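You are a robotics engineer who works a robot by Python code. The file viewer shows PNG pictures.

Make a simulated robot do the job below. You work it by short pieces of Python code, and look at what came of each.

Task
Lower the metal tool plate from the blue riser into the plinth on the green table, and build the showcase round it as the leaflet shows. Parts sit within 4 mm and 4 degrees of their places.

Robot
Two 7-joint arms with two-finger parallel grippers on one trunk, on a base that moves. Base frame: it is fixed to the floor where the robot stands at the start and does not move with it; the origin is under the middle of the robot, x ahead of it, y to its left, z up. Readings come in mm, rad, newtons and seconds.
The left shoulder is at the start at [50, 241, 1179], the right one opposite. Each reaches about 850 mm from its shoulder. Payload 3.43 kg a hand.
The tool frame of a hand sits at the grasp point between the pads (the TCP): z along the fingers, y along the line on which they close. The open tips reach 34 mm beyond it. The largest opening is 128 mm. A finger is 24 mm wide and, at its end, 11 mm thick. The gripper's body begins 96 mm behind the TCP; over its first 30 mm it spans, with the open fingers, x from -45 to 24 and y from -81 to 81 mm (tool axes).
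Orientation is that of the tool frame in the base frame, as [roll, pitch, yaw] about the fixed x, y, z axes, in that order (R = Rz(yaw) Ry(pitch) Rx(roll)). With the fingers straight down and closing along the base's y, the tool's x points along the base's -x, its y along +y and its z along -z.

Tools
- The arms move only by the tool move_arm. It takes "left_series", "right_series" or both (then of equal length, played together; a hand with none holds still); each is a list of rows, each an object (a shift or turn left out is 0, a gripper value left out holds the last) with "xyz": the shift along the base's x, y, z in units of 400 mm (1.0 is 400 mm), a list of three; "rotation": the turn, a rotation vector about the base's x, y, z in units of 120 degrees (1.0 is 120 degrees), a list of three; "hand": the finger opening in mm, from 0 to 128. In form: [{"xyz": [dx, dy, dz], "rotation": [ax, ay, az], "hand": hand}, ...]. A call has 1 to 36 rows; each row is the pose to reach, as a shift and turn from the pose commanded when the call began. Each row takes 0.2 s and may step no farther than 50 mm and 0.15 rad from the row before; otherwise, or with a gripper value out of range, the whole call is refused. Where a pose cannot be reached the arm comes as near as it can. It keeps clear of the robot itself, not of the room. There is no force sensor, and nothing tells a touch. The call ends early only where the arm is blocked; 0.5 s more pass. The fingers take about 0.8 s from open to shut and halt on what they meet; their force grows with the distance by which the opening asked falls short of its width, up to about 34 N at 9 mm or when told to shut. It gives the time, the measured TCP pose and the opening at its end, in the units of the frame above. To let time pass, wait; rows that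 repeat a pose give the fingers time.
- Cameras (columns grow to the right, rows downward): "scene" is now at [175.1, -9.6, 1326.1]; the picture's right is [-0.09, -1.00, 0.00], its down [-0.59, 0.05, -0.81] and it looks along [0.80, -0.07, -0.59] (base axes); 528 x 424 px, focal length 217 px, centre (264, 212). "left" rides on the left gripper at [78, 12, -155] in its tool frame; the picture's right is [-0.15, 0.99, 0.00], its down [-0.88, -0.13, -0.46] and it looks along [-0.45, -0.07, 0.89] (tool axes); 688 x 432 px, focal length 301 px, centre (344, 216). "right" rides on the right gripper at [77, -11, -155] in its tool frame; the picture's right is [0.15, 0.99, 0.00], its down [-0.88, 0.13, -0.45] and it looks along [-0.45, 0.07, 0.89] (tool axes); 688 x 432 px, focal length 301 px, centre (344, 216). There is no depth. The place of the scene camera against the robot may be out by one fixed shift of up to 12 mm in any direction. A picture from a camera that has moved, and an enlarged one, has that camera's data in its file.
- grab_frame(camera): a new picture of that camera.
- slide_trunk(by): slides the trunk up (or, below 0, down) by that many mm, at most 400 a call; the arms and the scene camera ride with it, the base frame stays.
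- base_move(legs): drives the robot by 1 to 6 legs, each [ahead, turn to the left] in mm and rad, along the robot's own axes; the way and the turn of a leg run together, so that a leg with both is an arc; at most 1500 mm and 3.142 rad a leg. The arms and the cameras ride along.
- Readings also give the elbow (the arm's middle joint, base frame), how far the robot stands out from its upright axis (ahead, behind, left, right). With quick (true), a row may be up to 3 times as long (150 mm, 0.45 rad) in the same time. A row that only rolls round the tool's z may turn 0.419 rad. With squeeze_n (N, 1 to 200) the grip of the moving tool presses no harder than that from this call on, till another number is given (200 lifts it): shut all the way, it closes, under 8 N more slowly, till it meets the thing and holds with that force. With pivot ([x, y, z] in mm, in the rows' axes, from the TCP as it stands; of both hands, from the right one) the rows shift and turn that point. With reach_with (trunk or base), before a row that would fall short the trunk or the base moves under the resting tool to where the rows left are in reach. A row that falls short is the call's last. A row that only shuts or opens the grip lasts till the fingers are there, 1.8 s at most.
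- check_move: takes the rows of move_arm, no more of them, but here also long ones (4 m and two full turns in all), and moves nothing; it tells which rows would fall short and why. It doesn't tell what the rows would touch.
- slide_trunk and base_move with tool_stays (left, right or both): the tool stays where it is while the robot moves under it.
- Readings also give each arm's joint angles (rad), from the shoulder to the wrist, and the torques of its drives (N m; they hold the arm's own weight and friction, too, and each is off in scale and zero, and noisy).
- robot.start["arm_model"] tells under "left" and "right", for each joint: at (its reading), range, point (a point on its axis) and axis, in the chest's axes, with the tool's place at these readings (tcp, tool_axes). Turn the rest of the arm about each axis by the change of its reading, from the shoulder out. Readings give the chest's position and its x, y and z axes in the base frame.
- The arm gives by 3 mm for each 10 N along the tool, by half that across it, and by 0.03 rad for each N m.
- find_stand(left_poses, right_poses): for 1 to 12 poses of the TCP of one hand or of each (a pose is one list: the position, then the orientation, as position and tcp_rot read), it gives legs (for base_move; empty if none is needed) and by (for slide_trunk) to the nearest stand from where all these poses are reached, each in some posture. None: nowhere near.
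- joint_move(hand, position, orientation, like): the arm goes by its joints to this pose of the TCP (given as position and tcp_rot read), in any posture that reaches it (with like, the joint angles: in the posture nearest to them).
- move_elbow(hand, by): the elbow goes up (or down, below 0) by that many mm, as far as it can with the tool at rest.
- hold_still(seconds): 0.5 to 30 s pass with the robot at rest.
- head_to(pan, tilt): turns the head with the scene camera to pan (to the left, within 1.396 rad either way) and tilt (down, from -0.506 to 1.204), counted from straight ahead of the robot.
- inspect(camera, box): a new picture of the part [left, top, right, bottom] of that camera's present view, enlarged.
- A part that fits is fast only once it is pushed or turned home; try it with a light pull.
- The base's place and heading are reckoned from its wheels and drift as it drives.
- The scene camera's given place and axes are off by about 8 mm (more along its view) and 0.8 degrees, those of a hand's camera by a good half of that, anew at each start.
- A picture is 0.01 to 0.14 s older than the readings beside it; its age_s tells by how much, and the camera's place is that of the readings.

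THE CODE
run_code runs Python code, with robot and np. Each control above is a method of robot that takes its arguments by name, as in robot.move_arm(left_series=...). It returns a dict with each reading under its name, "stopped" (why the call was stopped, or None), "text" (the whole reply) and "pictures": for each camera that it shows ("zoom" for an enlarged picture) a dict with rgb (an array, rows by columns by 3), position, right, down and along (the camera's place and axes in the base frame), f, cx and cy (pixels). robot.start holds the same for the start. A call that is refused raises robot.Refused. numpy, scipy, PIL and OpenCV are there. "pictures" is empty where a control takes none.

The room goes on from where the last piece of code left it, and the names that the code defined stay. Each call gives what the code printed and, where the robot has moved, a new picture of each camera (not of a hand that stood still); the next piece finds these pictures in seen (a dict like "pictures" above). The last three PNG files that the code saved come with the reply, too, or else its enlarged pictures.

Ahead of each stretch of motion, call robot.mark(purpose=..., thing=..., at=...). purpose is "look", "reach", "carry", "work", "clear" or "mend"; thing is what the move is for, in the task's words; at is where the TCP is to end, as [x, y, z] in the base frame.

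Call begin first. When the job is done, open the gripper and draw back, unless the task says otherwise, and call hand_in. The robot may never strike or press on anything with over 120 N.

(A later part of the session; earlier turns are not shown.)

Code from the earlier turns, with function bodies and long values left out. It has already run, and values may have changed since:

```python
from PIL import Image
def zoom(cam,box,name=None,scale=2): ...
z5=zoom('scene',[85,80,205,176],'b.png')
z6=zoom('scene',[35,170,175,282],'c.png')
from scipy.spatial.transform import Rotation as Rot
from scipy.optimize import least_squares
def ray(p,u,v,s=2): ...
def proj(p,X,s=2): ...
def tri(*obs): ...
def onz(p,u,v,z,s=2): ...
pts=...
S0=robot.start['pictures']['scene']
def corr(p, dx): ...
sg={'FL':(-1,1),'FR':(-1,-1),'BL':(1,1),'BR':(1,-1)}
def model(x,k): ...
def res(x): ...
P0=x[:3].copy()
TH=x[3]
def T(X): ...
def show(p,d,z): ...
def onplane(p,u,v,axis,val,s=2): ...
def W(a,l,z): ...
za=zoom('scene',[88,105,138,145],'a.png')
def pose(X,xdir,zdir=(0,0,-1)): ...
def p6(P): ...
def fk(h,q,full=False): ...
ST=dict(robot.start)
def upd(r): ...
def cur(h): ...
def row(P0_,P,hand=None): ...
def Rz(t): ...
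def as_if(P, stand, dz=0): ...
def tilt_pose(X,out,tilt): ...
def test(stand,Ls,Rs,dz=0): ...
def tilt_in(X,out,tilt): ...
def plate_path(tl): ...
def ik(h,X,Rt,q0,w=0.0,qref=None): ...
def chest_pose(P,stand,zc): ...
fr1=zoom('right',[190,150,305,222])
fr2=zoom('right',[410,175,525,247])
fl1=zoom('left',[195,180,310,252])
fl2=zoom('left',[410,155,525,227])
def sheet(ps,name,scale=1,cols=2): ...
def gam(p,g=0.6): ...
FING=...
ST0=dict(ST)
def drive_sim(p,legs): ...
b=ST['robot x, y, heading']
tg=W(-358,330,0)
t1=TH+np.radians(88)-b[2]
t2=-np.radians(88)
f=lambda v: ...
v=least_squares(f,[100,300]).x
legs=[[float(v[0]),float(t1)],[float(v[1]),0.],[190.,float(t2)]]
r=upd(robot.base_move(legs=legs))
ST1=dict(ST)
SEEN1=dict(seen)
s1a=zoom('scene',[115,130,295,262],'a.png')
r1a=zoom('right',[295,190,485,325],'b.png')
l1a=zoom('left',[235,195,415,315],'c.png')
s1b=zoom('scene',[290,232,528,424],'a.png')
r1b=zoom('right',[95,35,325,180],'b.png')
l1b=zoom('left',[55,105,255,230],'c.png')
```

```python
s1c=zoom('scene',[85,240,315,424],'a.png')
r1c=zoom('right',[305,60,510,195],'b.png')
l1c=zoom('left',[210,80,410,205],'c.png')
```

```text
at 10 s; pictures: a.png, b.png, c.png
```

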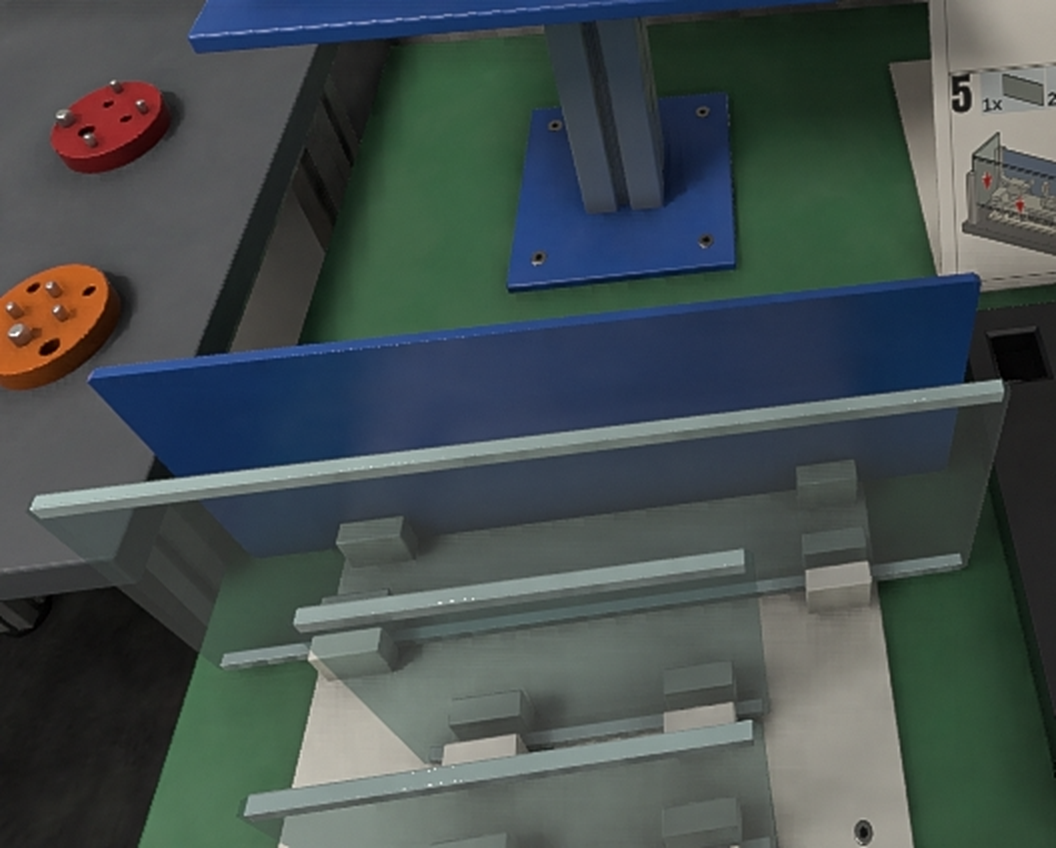

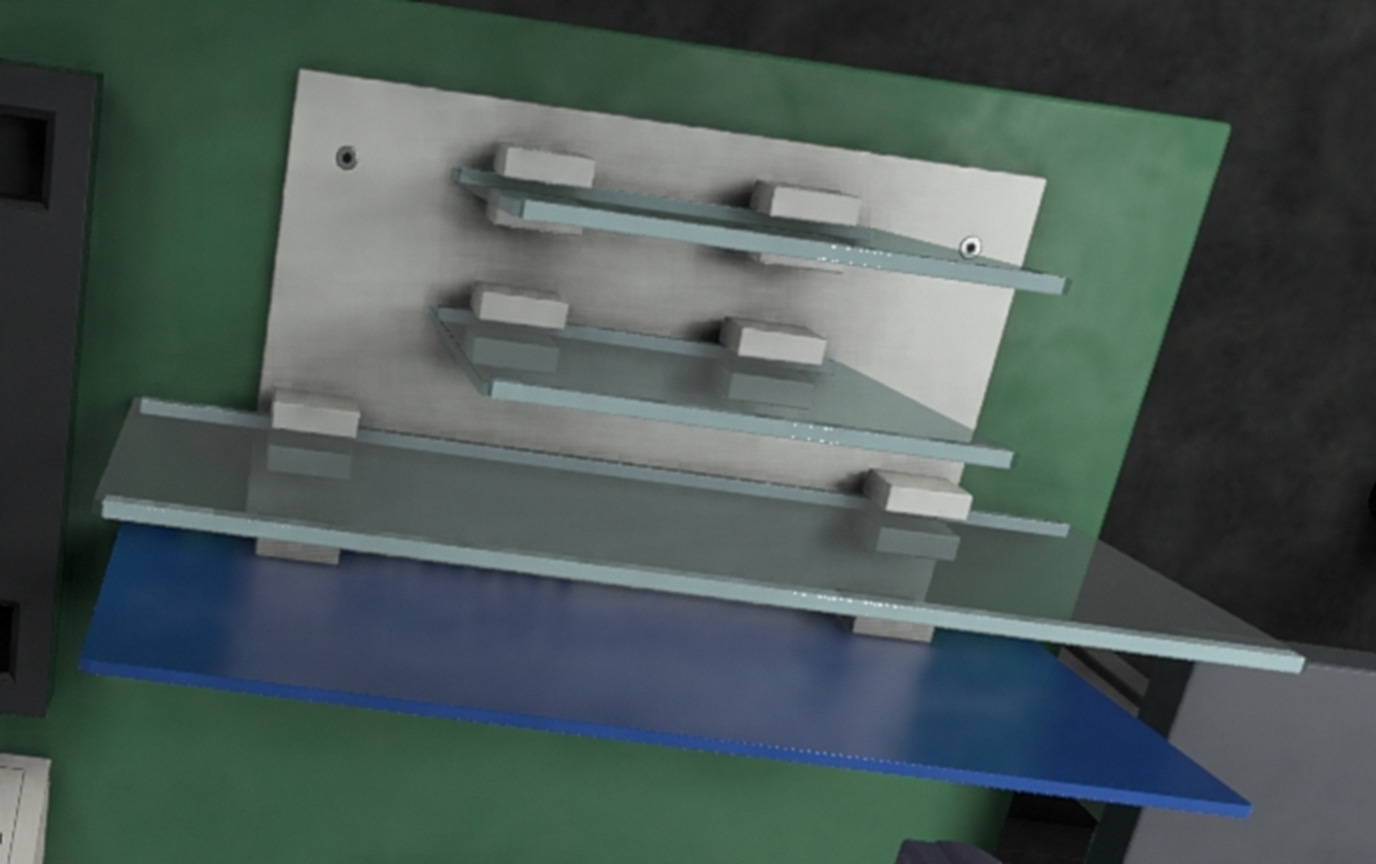

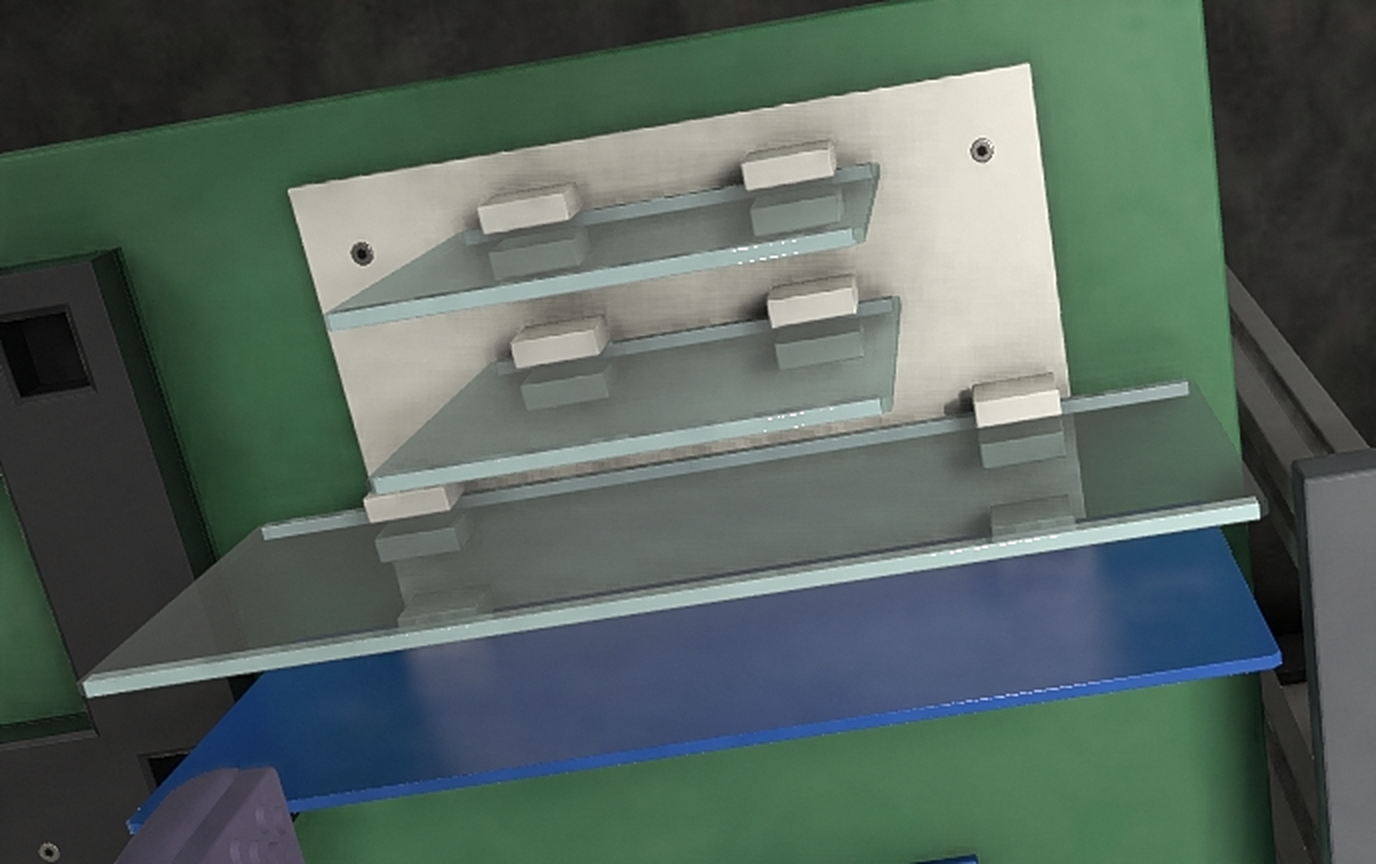

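```python
from scipy.sparse import lil_matrix
PAR={};PRI={}
def par(n,v,sig=None,mean=None):
    PAR[n]=np.array(v,float).ravel()
    if sig is not None: PRI[n]=(np.array(v if mean is None else mean,float).ravel(),np.ones(len(PAR[n]))*sig)
par('scene',np.zeros(6),[4,4,6,.008,.008,.008]);par('right',np.zeros(6),[2.5,2.5,3.5,.005,.005,.005]);par('left',np.zeros(6),[2.5,2.5,3.5,.005,.005,.005])
par('shift',np.zeros(3),5.)
par('fing',[12,1,34],[1,1.5,.7])
par('plinth',[98.8,118.6,834.],[50,50,50])
par('T0',[P0[0],P0[1],TH],[100,100,1]);par('T1',[P0[0],P0[1],TH],[100,100,1])
OBS=[];FOBS=[]
SHOT={}
def shot(name,cam,stand,st):
    SHOT[name]=(cam,stand,dict(st));par('n_'+name,np.zeros(6),[.35,.35,.35,.001,.001,.001])
def camc(p,sh,PAR=PAR):
    cam,stand,st=SHOT[sh]
    q=corr(p,PAR[cam]+PAR['n_'+sh])
    if cam=='scene': q['position']=q['position']+Rz(st['robot x, y, heading'][2])@PAR['shift']
    return q
def t2w(X,stand,PAR=PAR):
    x,y,th=PAR[stand];return np.array(X,float)@Rz(th).T+[x,y,0]
def w2t(X,stand,PAR=PAR):
    x,y,th=PAR[stand];return (np.array(X,float)-[x,y,0])@Rz(th)
def point(n,PAR=PAR):
    if n in('sFL','sFR','sBL','sBR'):
        a,l=sg[n[1:]];p=PAR['plinth'];return np.array([a*p[0],l*p[1],p[2]])
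    if isinstance(n,tuple): return n[0](PAR,*n[1:])
    return PAR['P_'+n]
def obs(sh,p,d,sig=1.0,s=2):
    pp={k:v for k,v in p.items() if k!='rgb'}
    OBS.append((sh,pp,dict(d),sig,s))
def initpts():
    names={n for o in OBS for n in o[2] if not isinstance(n,tuple)}
    for n in names:
        if n in('sFL','sFR','sBL','sBR') or 'P_'+n in PAR: continue
        A=np.zeros((3,3));b=np.zeros(3);k=0
        for sh,p,d,sig,s in OBS:
            if n in d:
                c,dd=ray(camc(p,sh),*d[n],s);stn=SHOT[sh][1];c2=w2t(c,stn);dd=w2t(c+dd,stn)-c2
                M=np.eye(3)-np.outer(dd,dd);A+=M;b+=M@c2;k+=1
        par('P_'+n,np.linalg.solve(A+1e-9*np.eye(3),b),300.)
def solve(verbose=True,only=None):
    initpts()
    keys=[k for k in PAR if only is None or k in only];off=np.cumsum([0]+[len(PAR[k]) for k in keys])
    ix={k:slice(off[i],off[i+1]) for i,k in enumerate(keys)}
    class Rec(dict):
        def __getitem__(s,k): s.used.add(k);return dict.__getitem__(s,k)
    def f_obs(o):
        sh,p,d,sig,s=o
        def f(Q):
            X=np.array([point(n,Q) for n in d]);return ((proj(camc(p,sh,Q),t2w(X,SHOT[sh][1],Q),s)-np.array(list(d.values()),float))/sig).ravel()
        return f
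    def f_fin(o):
        h,p,sy,uv,st=o
        X=np.array(st[h+'_position']);R=Rot.from_euler('xyz',st[h+'_tcp_rot']).as_matrix();w=st[h+'_gripper_width']/2
        def f(Q):
            hw,e,z=Q['fing'];Y=X+np.array([[hw,sy*(w+e),z],[-hw,sy*(w+e),z]])@R.T
            return ((proj(corr(p,Q[h]),Y,1)-np.array(uv))/3.).ravel()
        return f
    fs=[f_obs(o) for o in OBS]+[f_fin(o) for o in FING]+list(EXTRA)
    fs+=[(lambda Q,k=k:(Q[k]-PRI[k][0])/PRI[k][1]) for k in keys if k in PRI]
    for it in range(8):
        H=np.zeros((off[-1],off[-1]));g=np.zeros(off[-1]);cost=0;RS=[]
        for fi,f in enumerate(fs):
            Q=Rec(PAR);Q.used=set();r=f(Q);RS.append(r);us=[k for k in Q.used if k in ix]
            w=1/np.sqrt(np.maximum(1,np.abs(r)/2.5)) if fi<len(OBS) else np.ones(len(r))
            cost+=((r*w)**2).sum()
            if not us: continue
            cols=[];J=[]
            for k in us:
                for j in range(len(PAR[k])):
                    Q=dict(PAR);v=PAR[k].copy();v[j]+=1e-5;Q[k]=v;J.append((f(Q)-r)/1e-5*w);cols.append(ix[k].start+j)
            J=np.array(J).T;H[np.ix_(cols,cols)]+=J.T@J;g[cols]+=J.T@(r*w)
        dx=-np.linalg.solve(H,g)
        for k in keys: PAR[k]=PAR[k]+dx[ix[k]]
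        if np.abs(dx).max()<0.01:break
    sd=np.sqrt(np.diag(np.linalg.inv(H)));global SD;SD={k:sd[ix[k]] for k in keys}
    if verbose:
        print('cost',round(cost,1),'n',sum(len(r) for r in RS)-off[-1])
        for o,r in zip(OBS,RS):
            r=r.reshape(-1,2)
            for n,e in zip(o[2],r):
                if np.abs(e).max()>2.5: print('  big',o[0],n if not isinstance(n,tuple) else n[1:],e*o[3])
        for k in keys:
            if k in('scene','left','right'): print(k,PAR[k]*[1,1,1,57.3,57.3,57.3],SD[k]*[1,1,1,57.3,57.3,57.3])
            elif k[0]=='T': print(k,PAR[k]*[1,1,57.296],SD[k]*[1,1,57.3])
            elif k[:2] not in('n_','P_'): print(k,PAR[k],SD[k])
EXTRA=[]
for n,c in (('s0','scene'),('r0','right'),('l0','left')): shot(n,c,'T0',ST0)
for n,c in (('s1','scene'),('r1','right'),('l1','left')): shot(n,c,'T1',ST1)
for i,sh in enumerate(('s0','r0','l0')): obs(sh,pts['sFL'][i][0],{k:pts[k][i][1:] for k in('sFL','sFR','sBL','sBR')})
obs('s1',s1b,dict(sFL=(337.5,769.5),sFR=(842.5,689),sBL=(172.5,331),sBR=(547.5,288),hF=(950,456),hB=(737.5,234)))
obs('r1',r1b,dict(sFR=(339,110),sFL=(1053.5,213),sBR=(421,688.5),sBL=(1042.5,767),hB=(32,696)))
obs('l1',l1b,dict(sFR=(270,267.5),sFL=(916,160),sBR=(536,764.5),sBL=(1115.5,680),hF=(21.5,548)))
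obs('s1',s1c,dict(rbFL=(539,257.5),rbFR=(705.5,241),rbBL=(555,125.5),rbBR=(702.5,111.5),kR=(863,832)))
obs('r1',r1c,dict(kR=(346.5,157.5),kL=(970.5,246.5)));obs('l1',l1c,dict(kR=(362,253),kL=(982,150)))
obs('s0',z6,dict(kL=(257,606),kR=(674.5,714.5),rbFR=(985,294)))
obs('s0',z5,dict(pbR=(718,443),pbL=(129,414),ppR=(654,515),ppL=(189.5,468),psFR=(725,560),psFL=(154,499),pdFR=(642,390),pdFL=(154,349)))
obs('s1',s1a,dict(pbR=(892.5,410),pbL=(123,483.5),ppR=(815,486),ppL=(212,526),psFR=(884.5,512),psFL=(151.5,563.5),pdFR=(819,374.5),pdFL=(173,413)))
obs('r1',r1a,dict(rbFR=(498,93),rbFL=(747.5,122),rbBR=(460.5,309),pbR=(235,634.5),pbL=(1214,701),ppR=(352,557.5),ppL=(1109,634),psFR=(262,516),pdFR=(334,688),pdFL=(1164,769)))
obs('l1',l1a,dict(rbFR=(580.5,156),rbFL=(843,118.5),rbBR=(631.5,378),rbBL=(881.5,344.5),pbR=(179,806),pbL=(1188.5,653),ppR=(298.5,703),ppL=(1077.5,606.5),psFR=(221.5,679),psFL=(1166,562)))
import time;t=time.time();solve();print(time.time()-t)
for k in PAR:
    if k[:2]=='P_':print(k,PAR[k],SD[k])
```

```text
cost 39.7 n 168
scene [-0.44  1.88 -1.89 -0.18  0.5   0.46] [3.13 3.16 3.99 0.09 0.1  0.08]
right [ 1.06 -3.11  2.66 -0.23  0.1   0.13] [0.38 0.46 2.09 0.09 0.09 0.09]
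left [-1.72 -0.54 -4.76  0.02  0.16 -0.17] [0.36 0.48 2.14 0.09 0.08 0.09]
shift [-2.78  0.89 -1.59] [3.63 3.15 3.53]
fing [11.61  0.04 33.91] [0.18 0.68 0.69]
plinth [ 99.15 119.   833.13] [0.32 0.38 2.42]
T0 [623.94  59.8  -21.73] [1.55 0.93 0.11]
T1 [630.61  77.99 -21.19] [1.27 1.43 0.1 ]
0.6239125728607178
P_pbR [ 210.67  266.5  1121.56] [0.84 0.97 2.  ]
P_kL [-94.38 510.83 808.18] [0.51 1.57 2.53]
P_ppL [ 201.87  512.45 1095.96] [0.89 1.6  2.03]
P_rbBR [289.41 350.06 812.12] [1.5  1.11 3.11]
P_ppR [ 202.15  296.29 1095.59] [0.81 1.03 2.02]
P_hF [ -14.13 -274.67  824.83] [1.95 7.83 7.84]
P_hB [ 123.82 -272.49  826.97] [1.5  2.96 4.23]
P_kR [-94.21 292.46 808.18] [0.41 0.93 2.48]
P_rbFR [186.62 350.22 810.74] [0.75 1.1  2.55]
P_rbBL [289.93 453.35 810.99] [1.97 1.45 3.55]
P_psFL [ 202.28  538.23 1081.4 ] [0.91 1.67 2.05]
P_pdFR [ 210.44  293.2  1138.46] [0.91 1.07 2.  ]
P_psFR [ 202.5   270.39 1080.84] [0.8  0.96 2.04]
P_pbL [ 207.74  539.07 1112.94] [0.92 1.67 2.02]
P_rbFL [186.17 453.32 811.51] [1.07 1.42 2.98]
P_pdFL [ 210.47  515.44 1138.57] [1.   1.66 2.01]
at 10 s; pictures: none, as the robot has not moved
```

```python
def rayT(sh,p,u,v,s=2):
    c,d=ray(camc(p,sh),u,v,s);stn=SHOT[sh][1];c2=w2t(c,stn);return c2,w2t(c+d,stn)-c2
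def hit(sh,p,u,v,ax,val,s=2):
    c,d=rayT(sh,p,u,v,s);i='alz'.index(ax);return c+d*(val-c[i])/d[i]
def triT(*o):
    A=np.zeros((3,3));b=np.zeros(3);R=[]
    for k in o:
        c,d=rayT(*k);M=np.eye(3)-np.outer(d,d);A+=M;b+=M@c;R.append((M,c))
    X=np.linalg.solve(A,b);return X,np.array([np.linalg.norm(M@(X-c)) for M,c in R])
def hits(sh,p,ax,val,s=2,**d):
    for n,uv in d.items(): print('  ',n,hit(sh,p,*uv,ax,val,s))
print('deck back screw');hits('s1',s1a,'z',1138.5,pdBL=(220,336));hits('s0',z5,'z',1138.5,pdBR=(735,354));hits('s0',z5,'z',1081,psBR=(833,503))
print('R block');hits('s1',s1a,'a',211.3,TL=(842,370),TR=(937,364),BR=(935,446),BL=(846,451));hits('r1',r1a,'a',211.3,BR=(178,589),TR=(167,680),TL=(300,691),BL=(303,598))
hits('s1',s1a,'z',1138.5,backR=(918,298),backL=(831,303))
print('L block');hits('s1',s1a,'a',208.5,TL=(55,405),TR=(142,400),BL=(100,514),flangeL=(62,445),flangeR=(148,441));hits('l1',l1a,'a',208.5,BL=(1234,621),BR=(1132,630))
print(triT(('s1',s1a,62,445),('s0',za,131,356)))
hits('s1',s1a,'z',1146,backL=(112,325),backR=(192,323))
print('tool fingers',triT(('s1',s1a,55,150),('s0',z5,66,90)),triT(('s1',s1a,812,124),('s0',z5,611,122)))
print('riser FL',triT(('s1',s1a,66,726),('s0',z5,61,621),('l1',l1a,1246,349)),'FR',triT(('s1',s1a,991,649),('s0',z5,779,711),('l1',l1a,100,499),('r1',r1a,155,309)))
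print('silver top FR',triT(('s1',s1a,921,532),('s0',z5,735,577),('l1',l1a,168,645),('r1',r1a,224,470)),'FL',triT(('s1',s1a,106,594),('s0',z5,108,508),('l1',l1a,1209,516)))
hits('s1',s1a,'a',190.5,blackFL=(133,671),blackFR=(921,611),capL=(96,592),capR=(929,533))
print('plinth');zt=PAR['plinth'][2]-0.5
hits('r1',r1b,'z',zt,iFR=(258,235),iFL=(1150,359),iBL=(1137,671),iBR=(316,564),oFR=(59,38),oFL=(1314,219),oBL=(1268,815),oBR=(188,682),
 hFL1=(1187,242),hFL2=(1276,253),hFL3=(1270,345),hFL4=(1185,335),hBL1=(1165,700),hBL2=(1244,708),hBL3=(1239,782),hBL4=(1163,774),hFR1=(106,85),hFR2=(200,97),hFR3=(216,195),hFR4=(123,184),hBR1=(202,576),hBR2=(286,585),hBR3=(296,660),hBR4=(214,652))
hits('r1',r1b,'z',zt-3,iFR=(270,243),iBR=(322,558),iBL=(1132,662),iFL=(1142,365),hFL1=(1193,250),hFL2=(1268,260),hFL3=(1263,336),hFL4=(1191,327))
print('table z',hit('l1',l1b,1186,76,'l',207.5),hit('r1',r1b,312,250,'l',-150.5))
print('leaflet',triT(('s1',SEEN1['scene'],286.5,194.5,1),('s0',S0,199,142,1)),triT(('s1',SEEN1['scene'],431.5,186.5,1),('s0',S0,315,153.5,1)))
```

```text
deck back screw
   pdBL [ 266.06  515.46 1138.5 ]
   pdBR [ 264.56  292.35 1138.5 ]
   psBR [ 272.73  269.75 1081.  ]
R block
   TL [ 211.3   284.8  1139.15]
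   TR [ 211.3   250.23 1139.27]
   BR [ 211.3   250.02 1103.82]
   BL [ 211.3   283.88 1104.21]
   BR [ 211.3   249.71 1104.95]
   TR [ 211.3   250.23 1140.56]
   TL [ 211.3   284.5  1139.87]
   BL [ 211.3   283.96 1103.5 ]
   backR [ 265.65  249.27 1138.5 ]
   backL [ 265.48  283.93 1138.5 ]
L block
   TL [ 208.5   550.34 1145.48]
   TR [ 208.5   522.45 1145.42]
   BL [ 208.5   551.61 1100.21]
   flangeL [ 208.5   553.81 1129.73]
   flangeR [ 208.5  525.8 1129.2]
   BL [ 208.5   553.02 1101.84]
   BR [ 208.5   525.91 1100.42]
(array([ 208.07,  553.86, 1129.47]), array([0.47, 0.47]))
   backL [ 264.94  551.42 1146.  ]
   backR [ 263.03  522.39 1146.  ]
tool fingers (array([ 230.04,  529.71, 1224.36]), array([0.02, 0.02])) (array([ 229.55,  291.63, 1222.57]), array([0.08, 0.08]))
riser FL (array([ 164.83,  569.31, 1040.01]), array([0.65, 0.72, 0.91])) FR (array([ 164.66,  233.52, 1039.85]), array([0.86, 0.85, 0.76, 1.02]))
silver top FR (array([ 189.74,  258.04, 1079.42]), array([0.38, 0.71, 0.3 , 0.72])) FL (array([ 190.59,  550.9 , 1079.11]), array([1.  , 1.08, 0.42]))
   blackFL [ 190.5   554.05 1040.92]
   blackFR [ 190.5   257.15 1040.15]
   capL [ 190.5   553.9  1079.17]
   capR [ 190.5   254.88 1078.57]
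plinth
   iFR [ -56.29 -152.99  832.63]
   iFL [-56.54 154.08 832.63]
   iBL [ 56.47 154.29 832.63]
   iBR [  55.91 -151.52  832.63]
   oFR [-108.52 -207.37  832.63]
   oFL [-109.13  208.07  832.63]
   oBL [107.88 208.71 832.63]
   oBR [ 108.21 -207.55  832.63]
   hFL1 [-96.17 165.04 832.63]
   hFL2 [-96.75 195.91 832.63]
   hFL3 [-66.77 196.12 832.63]
   hFL4 [-66.12 166.   832.63]
   hBL1 [ 66.43 165.54 832.63]
   hBL2 [ 65.6  196.15 832.63]
   hBL3 [ 95.7  196.27 832.63]
   hBL4 [ 96.31 166.24 832.63]
   hFR1 [ -96.46 -195.    832.63]
   hFR2 [ -96.94 -164.68  832.63]
   hFR3 [ -67.21 -164.98  832.63]
   hFR4 [ -66.54 -195.69  832.63]
   hBR1 [  66.   -194.47  832.63]
   hBR2 [  65.34 -163.93  832.63]
   hBR3 [  94.05 -165.01  832.63]
   hBR4 [  94.94 -195.46  832.63]
   iFR [ -53.88 -151.13  829.63]
   iBR [  54.18 -150.73  829.63]
   iBL [ 54.05 151.77 829.63]
   iFL [-53.8  150.86 829.63]
   hFL1 [-93.73 166.84 829.63]
   hFL2 [-93.98 193.03 829.63]
   hFL3 [-69.12 193.14 829.63]
   hFL4 [-68.73 167.56 829.63]
table z [-108.58  207.5   802.89] [ -50.69 -150.5   806.33]
leaflet (array([ 288.88,  204.79, 1064.9 ]), array([1.28, 1.28])) (array([ 284.74, -206.42, 1065.1 ]), array([0.35, 0.35]))
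at 10 s; pictures: none, as the robot has not moved
```

```python
STAND='T1'
def Wp(a,l,z): return t2w([a,l,z],STAND)
def axes(): th=PAR[STAND][2];return np.array([np.cos(th),np.sin(th),0]),np.array([-np.sin(th),np.cos(th),0])
CMD={h:cur(h) for h in('left','right')}
def plan(WP,v=44.,w=0.135,acc=22.,blend=60.,vend=None):
    """WP: {hand:[(X,R) or (X,R,opening) ...]}; v may be a list, one speed (mm a row) for each stretch"""
    hs=list(WP);n=len(WP[hs[0]]);K=320.
    V=np.ones(n)*v
    Q=np.zeros((n+1,7*len(hs)))
    for j,h in enumerate(hs):
        g=GRIP[h];Q[0,7*j+6]=g
        for k,P in enumerate(WP[h]):
            if len(P)>2 and P[2] is not None:g=P[2]
            Q[k+1,7*j:7*j+7]=np.r_[P[0]-CMD[h][0],Rot.from_matrix(P[1]@CMD[h][1].T).as_rotvec()*K,g]
    def ln(d):
        d=np.atleast_2d(d);return np.max([np.maximum(np.linalg.norm(d[:,7*j:7*j+3],axis=1),np.linalg.norm(d[:,7*j+3:7*j+6],axis=1)/K/w*44) for j in range(len(hs))],0)
    Ls=np.maximum(ln(np.diff(Q,axis=0)),1e-6);B=np.ones(n+1)*(blend if np.isscalar(blend) else np.r_[0,blend,0]);B[0]=B[-1]=0
    for k in range(1,n):B[k]=min(B[k],Ls[k-1]*(0.5 if k>1 else .9),Ls[k]*(0.5 if k<n-1 else .9))
    S=[Q[0]];VV=[V[0]]
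    for k in range(n):
        d=(Q[k+1]-Q[k])/Ls[k];p0=Q[k]+d*B[k];p1=Q[k+1]-d*B[k+1]
        for t in np.linspace(0,1,max(2,int((Ls[k]-B[k]-B[k+1])/.5)))[1:]:S.append(p0+(p1-p0)*t);VV.append(V[k])
        if k<n-1 and B[k+1]>0:
            p2=Q[k+1]+(Q[k+2]-Q[k+1])/Ls[k+1]*B[k+1]
            for t in np.linspace(0,1,max(4,int(B[k+1]*4)))[1:]:S.append((1-t)**2*p1+2*t*(1-t)*Q[k+1]+t*t*p2);VV.append(V[k]*(1-t)+V[k+1]*t)
    S=np.array(S);VV=np.array(VV);ds=np.maximum(ln(np.diff(S,axis=0)),1e-9);VV[0]=min(VV[0],3);VV[-1]=min(VV[-1],2)
    for i in range(1,len(S)):VV[i]=min(VV[i],np.sqrt(VV[i-1]**2+2*acc*ds[i-1]))
    for i in range(len(S)-2,-1,-1):VV[i]=min(VV[i],np.sqrt(VV[i+1]**2+2*acc*ds[i]))
    t=np.r_[0,np.cumsum(ds/((VV[1:]+VV[:-1])/2))];N=max(1,int(np.ceil(t[-1])))
    tt=np.arange(1,N+1)*t[-1]/N;R=np.stack([np.interp(tt,t,S[:,c]) for c in range(S.shape[1])],1)
    return {h+'_series':[{'xyz':[float(x) for x in r[7*j:7*j+3]/400],'rotation':[float(x) for x in r[7*j+3:7*j+6]/K/np.radians(120)],'hand':float(np.clip(r[7*j+6],0,128))} for r in R] for j,h in enumerate(hs)}
GRIP={'left':128.,'right':128.}
def rowpose(h,r): return CMD[h][0]+np.array(r.get('xyz',[0,0,0]))*400,Rot.from_rotvec(np.array(r.get('rotation',[0,0,0]))*np.radians(120)).as_matrix()@CMD[h][1]
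def report(hs=('left','right')):
    for h in hs:
        X,R=cur(h);e=w2t(X,STAND)-w2t(CMD[h][0],STAND);er=Rot.from_matrix(R@CMD[h][1].T).as_rotvec()@Rz(PAR[STAND][2])
        print(h,'T',w2t(X,STAND),'off',e,np.degrees(er),'open',ST[h+'_gripper_width'],'q',ST[h+'_joint angles'],'tq',ST[h+'_joint torques'])
    print('chest',ST['chest position'],'base',ST['robot x, y, heading'],'t',ST['clock'])
LAST={}
def run(rows,**kw):
    global LAST
    r=upd(robot.move_arm(**rows,**kw));LAST=r
    for k,v in rows.items():
        h=k[:-7];CMD[h]=rowpose(h,v[-1])
        for x in v:
            if 'hand' in x:GRIP[h]=x['hand']
    if r['stopped']:print('STOPPED',r['stopped'],r['text'])
    report([k[:-7] for k in rows]);return r
def chk(rows): 
    t=robot.check_move(**rows)['text'];print(len(list(rows.values())[0]),'rows:',t);return t.startswith('every row')
def mark(p,t,X): robot.mark(purpose=p,thing=t,at=[float(c) for c in X])
A_,L_=axes();TL=np.radians(12)
def plate_hands(a,l,z,half=141.1,op=None):
    return {'left':tilt_in(Wp(a,l+half,z),L_,TL)+(op,),'right':tilt_in(Wp(a,l-half,z),-L_,TL)+(op,)}
def seq(*ds): return {h:[d[h] for d in ds] for h in ds[0]}
rows=plan(seq(plate_hands(120,404.4,1290,170,100),plate_hands(237.8,404.4,1240,164,90),plate_hands(237.8,404.4,1190,153.4,90)),blend=[90,30])
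chk(rows)
for r in rows['left_series']: print(w2t(rowpose('left',r)[0],STAND),end=' ')
chk(plan(seq(plate_hands(120,404.4,1290,170,100),plate_hands(237.8,404.4,1240,164,90),plate_hands(237.8,404.4,1132),plate_hands(237.8,404.4,1170),plate_hands(40,404.4,1170))))
```

```text
18 rows: every row is in reach
[ -93.5   493.44 1398.78] [ -79.89  498.6  1391.85] [ -62.38  505.24 1382.93] [ -44.87  511.88 1374.01] [ -27.36  518.52 1365.08] [  -9.85  525.16 1356.16] [   7.66  531.8  1347.24] [  25.17  538.44 1338.32] [  42.68  545.08 1329.4 ] [  60.19  551.72 1320.48] [  77.7   558.36 1311.55] [  95.3   564.99 1302.59] [ 124.63  570.79 1288.7 ] [ 162.67  571.99 1271.94] [ 200.91  570.28 1255.66] [ 233.26  566.43 1231.56] [ 237.8   560.23 1201.47] [ 237.8  557.8 1190. ] 24 rows: every row is in reach
at 10 s; pictures: scene
```

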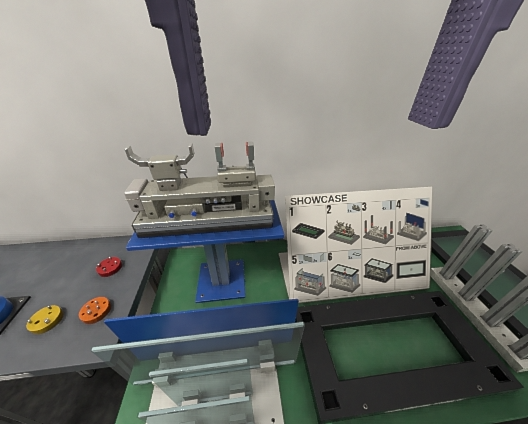

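```python
mark('reach','metal tool plate',Wp(237.8,263.3,1132))
r=run(rows)
ST2=dict(ST);SEEN2=dict(seen)
```

```text
left T [ 237.09  557.52 1189.  ] off [-0.71 -0.28 -1.  ] [-0.09  0.15 -0.05] open 90.3 q [2.145, 0.401, -2.196, 0.796, -0.742, 1.635, -1.274] tq [22.29, -1.23, 3.08, -1.92, 0.09, -0.12, 0.07]
right T [ 237.57  250.85 1189.7 ] off [-0.23 -0.15 -0.3 ] [-0.2   0.09  0.02] open 90.0 q [2.053, 0.068, -2.021, 0.62, -0.784, 1.642, -1.068] tq [16.93, 1.47, 3.29, -2.52, 0.25, -0.25, 0.05]
chest [417.4, 514.0, 1222.5] base [418.0, 514.2, -0.382] t 14.2
at 14 s; pictures: scene, right, left
```

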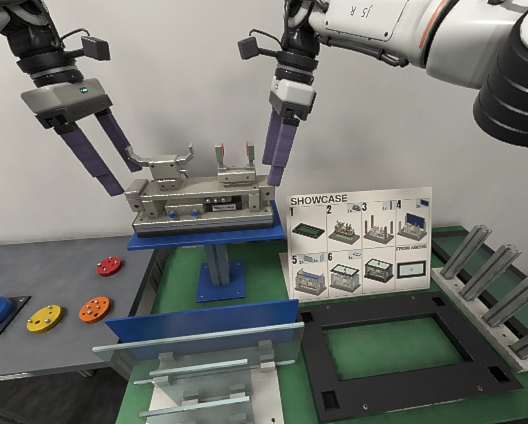

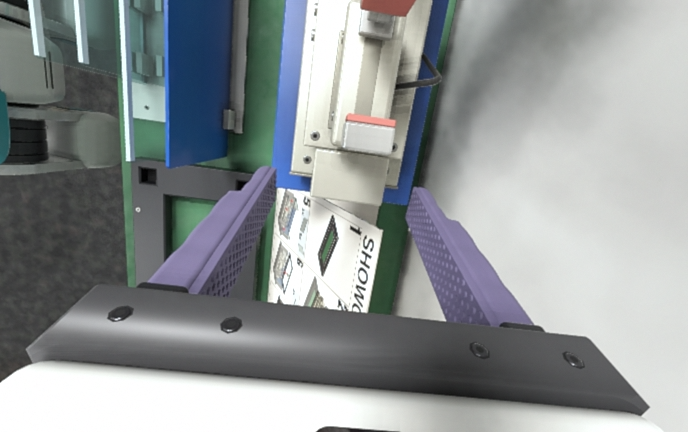

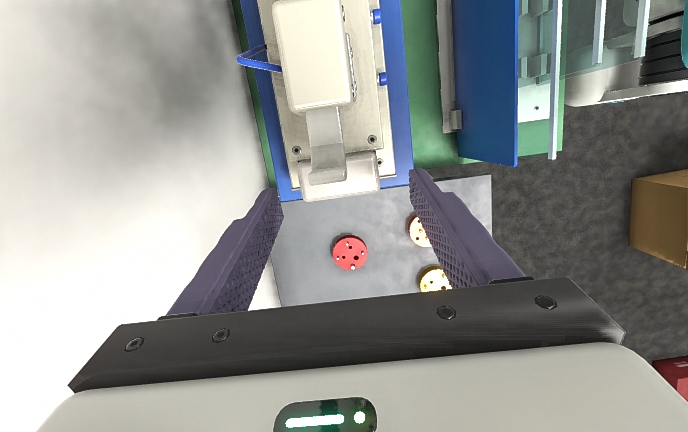

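```python
from PIL import ImageDraw
shot('s2','scene','T1',ST2);shot('r2','right','T1',ST2);shot('l2','left','T1',ST2)
def boxe(a0,a1,l0,l1,z0,z1):
    c=np.array([[a,l,z] for a in(a0,a1) for l in(l0,l1) for z in(z0,z1)],float)
    return [(c[i],c[j]) for i in range(8) for j in range(i+1,8) if bin(i^j).count('1')==1]
def over(sh,p,name,edges=(),points=(),g=1.0,s=2):
    im=Image.fromarray(gam(p,g));im=im.resize((im.width*s,im.height*s),Image.LANCZOS);d=ImageDraw.Draw(im);q=camc(p,sh);stn=SHOT[sh][1]
    for e in edges:
        uv=proj(q,t2w(np.array(e[:2]),stn),s)-.5;d.line([tuple(uv[0]),tuple(uv[1])],fill=e[2] if len(e)>2 else (255,0,0),width=1)
    for X in points:
        u,v=proj(q,t2w(point(X) if isinstance(X,str) else X,stn),s)-.5
        for dx,dy in((1,0),(-1,0),(0,1),(0,-1)):d.line([(u+dx*12,v+dy*12),(u+dx*24,v+dy*24)],fill=(255,255,0),width=1)
        if isinstance(X,str):print(sh,X,round(u+.5,1),round(v+.5,1))
    if name: im.save(name)
    return np.array(im)
r2a=zoom('right',[235,100,445,232]);l2a=zoom('left',[245,100,455,232])
E=boxe(211.3,264.5,250,284,1104,1139.5)+boxe(208.5,267,524,552,1100.5,1146)
over('r2',r2a,'a.png',E,['pdFR','psFR']);over('l2',l2a,'b.png',E,['pdFL','psFL'])
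r2b=zoom('right',[110,90,270,220]);over('r2',r2b,'c.png',[],['sFL','kR']);
l2b=zoom('left',[490,70,605,142]);over('l2',l2b,None,[],['kL']);
```

```text
r2 pdFR 494.1 234.6
r2 psFR 449.1 391.6
l2 pdFL 848.6 221.9
l2 psFL 895.9 382.3
r2 sFL 327.8 796.1
r2 kR 383.1 114.7
l2 kL 572.2 428.4
at 14 s; pictures: a.png, b.png, c.png
```

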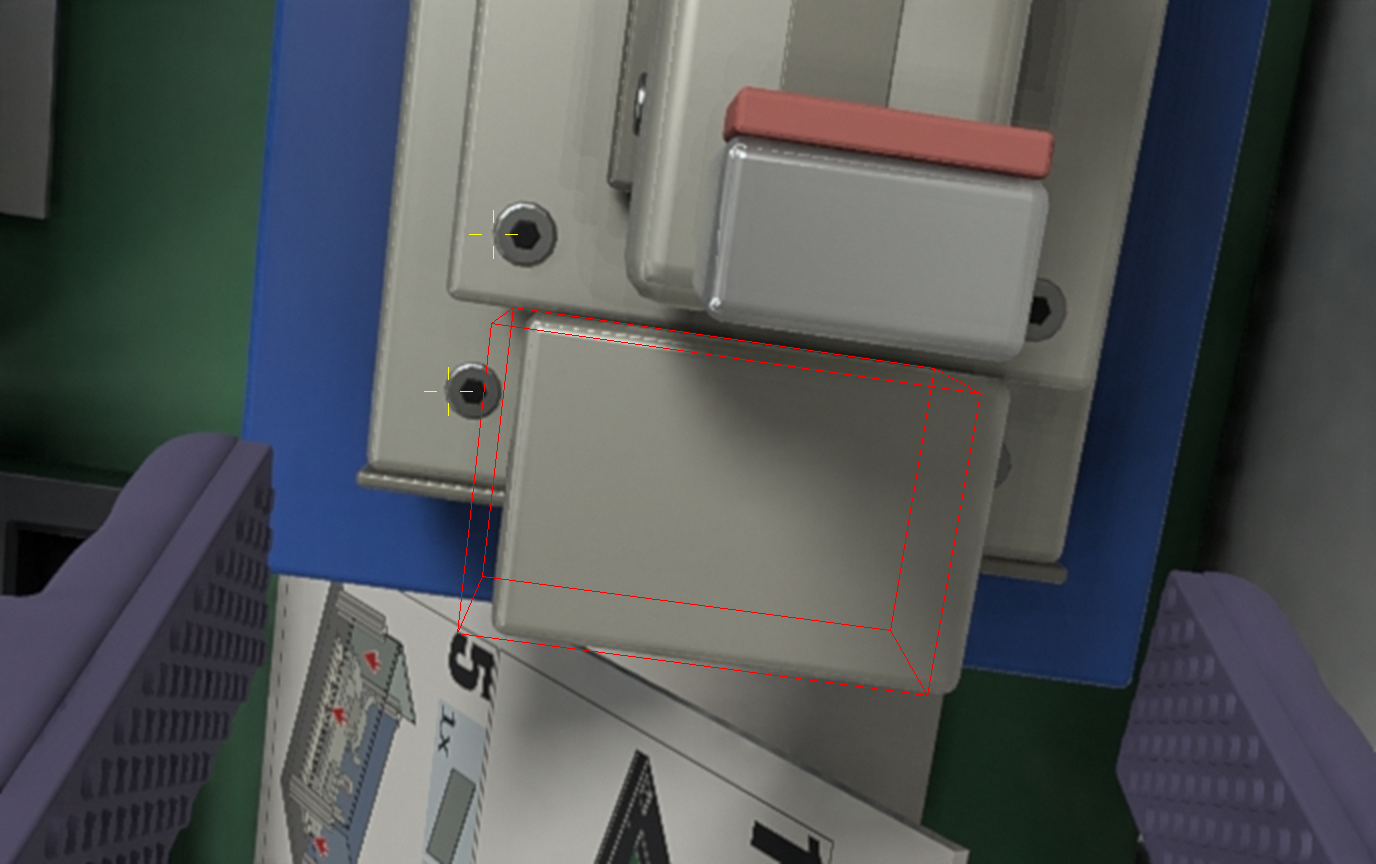

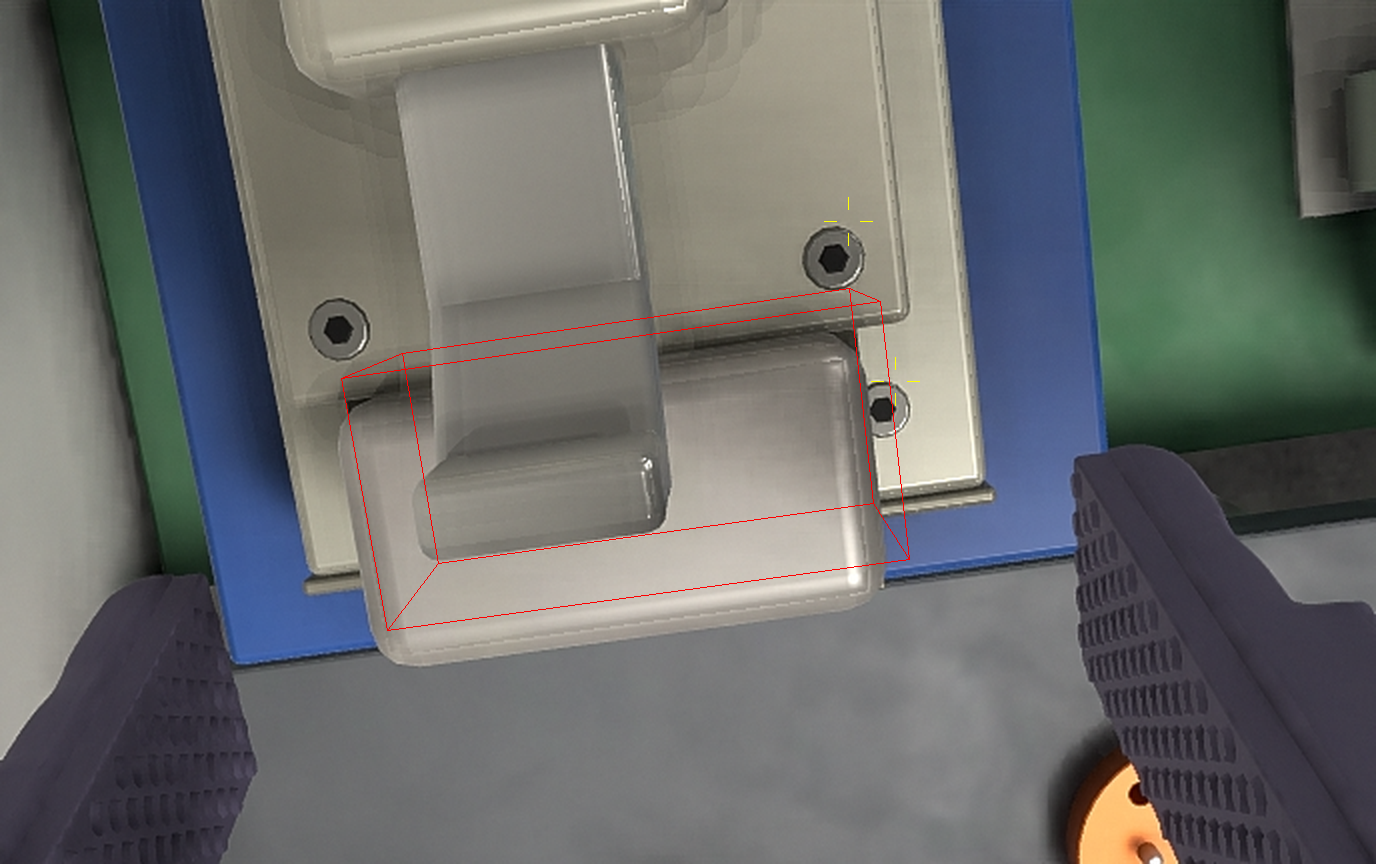

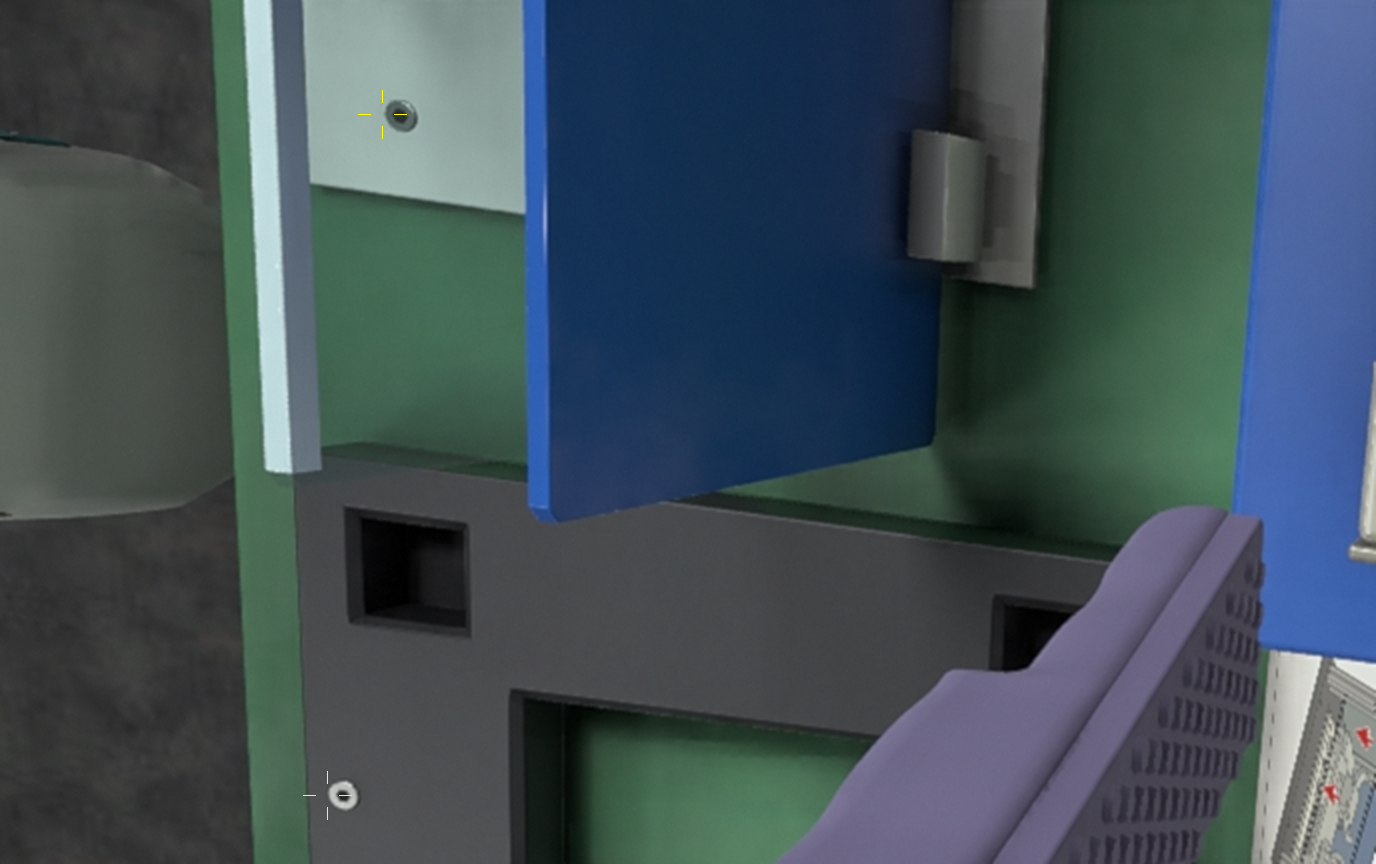

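```python
obs('r2',r2a,dict(pdFR=(525.5,234.5),psFR=(473,391)),1.5);obs('r2',r2b,dict(kR=(401,115.5),sFL=(343.5,795.5)))
obs('l2',l2a,dict(pdFL=(833.5,258),psFL=(882.5,410)),1.5)
over('l2',l2b,'a.png',[],['kL']);
s2a=zoom('scene',[60,100,320,260]);over('s2',s2a,'b.png',[],['pbR','pbL','psFR','psFL']+[w2t(cur(h)[0]+cur(h)[1]@[x,y*45,34],'T1') for h in('left','right') for x in(-11.6,11.6) for y in(-1,1)]);
solve()
for k in ('pdFR','pdFL','psFR','psFL','pbR','pbL'):print(k,point(k))
```

```text
l2 kL 572.2 428.4
s2 pbR 841.6 479.8
s2 pbL 309.7 530.7
s2 psFR 836.0 550.9
s2 psFL 328.8 585.9
cost 55.5 n 180
scene [-0.23  2.01 -2.25 -0.17  0.37  0.35] [3.13 3.15 3.9  0.08 0.07 0.07]
right [ 0.8  -3.17  1.2  -0.24  0.15 -0.01] [0.27 0.42 1.38 0.07 0.05 0.07]
left [-1.92 -0.56 -6.82  0.04  0.25 -0.32] [0.32 0.46 1.43 0.08 0.07 0.07]
shift [-3.14  0.61 -1.59] [3.62 3.15 3.47]
fing [11.73  0.69 34.29] [0.14 0.39 0.63]
plinth [ 99.9  119.88 829.43] [0.18 0.21 1.59]
T0 [626.41  60.97 -21.56] [0.84 0.66 0.08]
T1 [631.56  75.28 -21.01] [0.78 0.72 0.07]
pdFR [ 212.04  295.39 1136.99]
pdFL [ 212.05  519.32 1137.1 ]
psFR [ 203.95  272.36 1079.03]
psFL [ 203.9   542.28 1079.48]
pbR [ 212.14  268.43 1120.08]
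pbL [ 209.24  542.99 1111.39]
at 14 s; pictures: a.png, b.png
```

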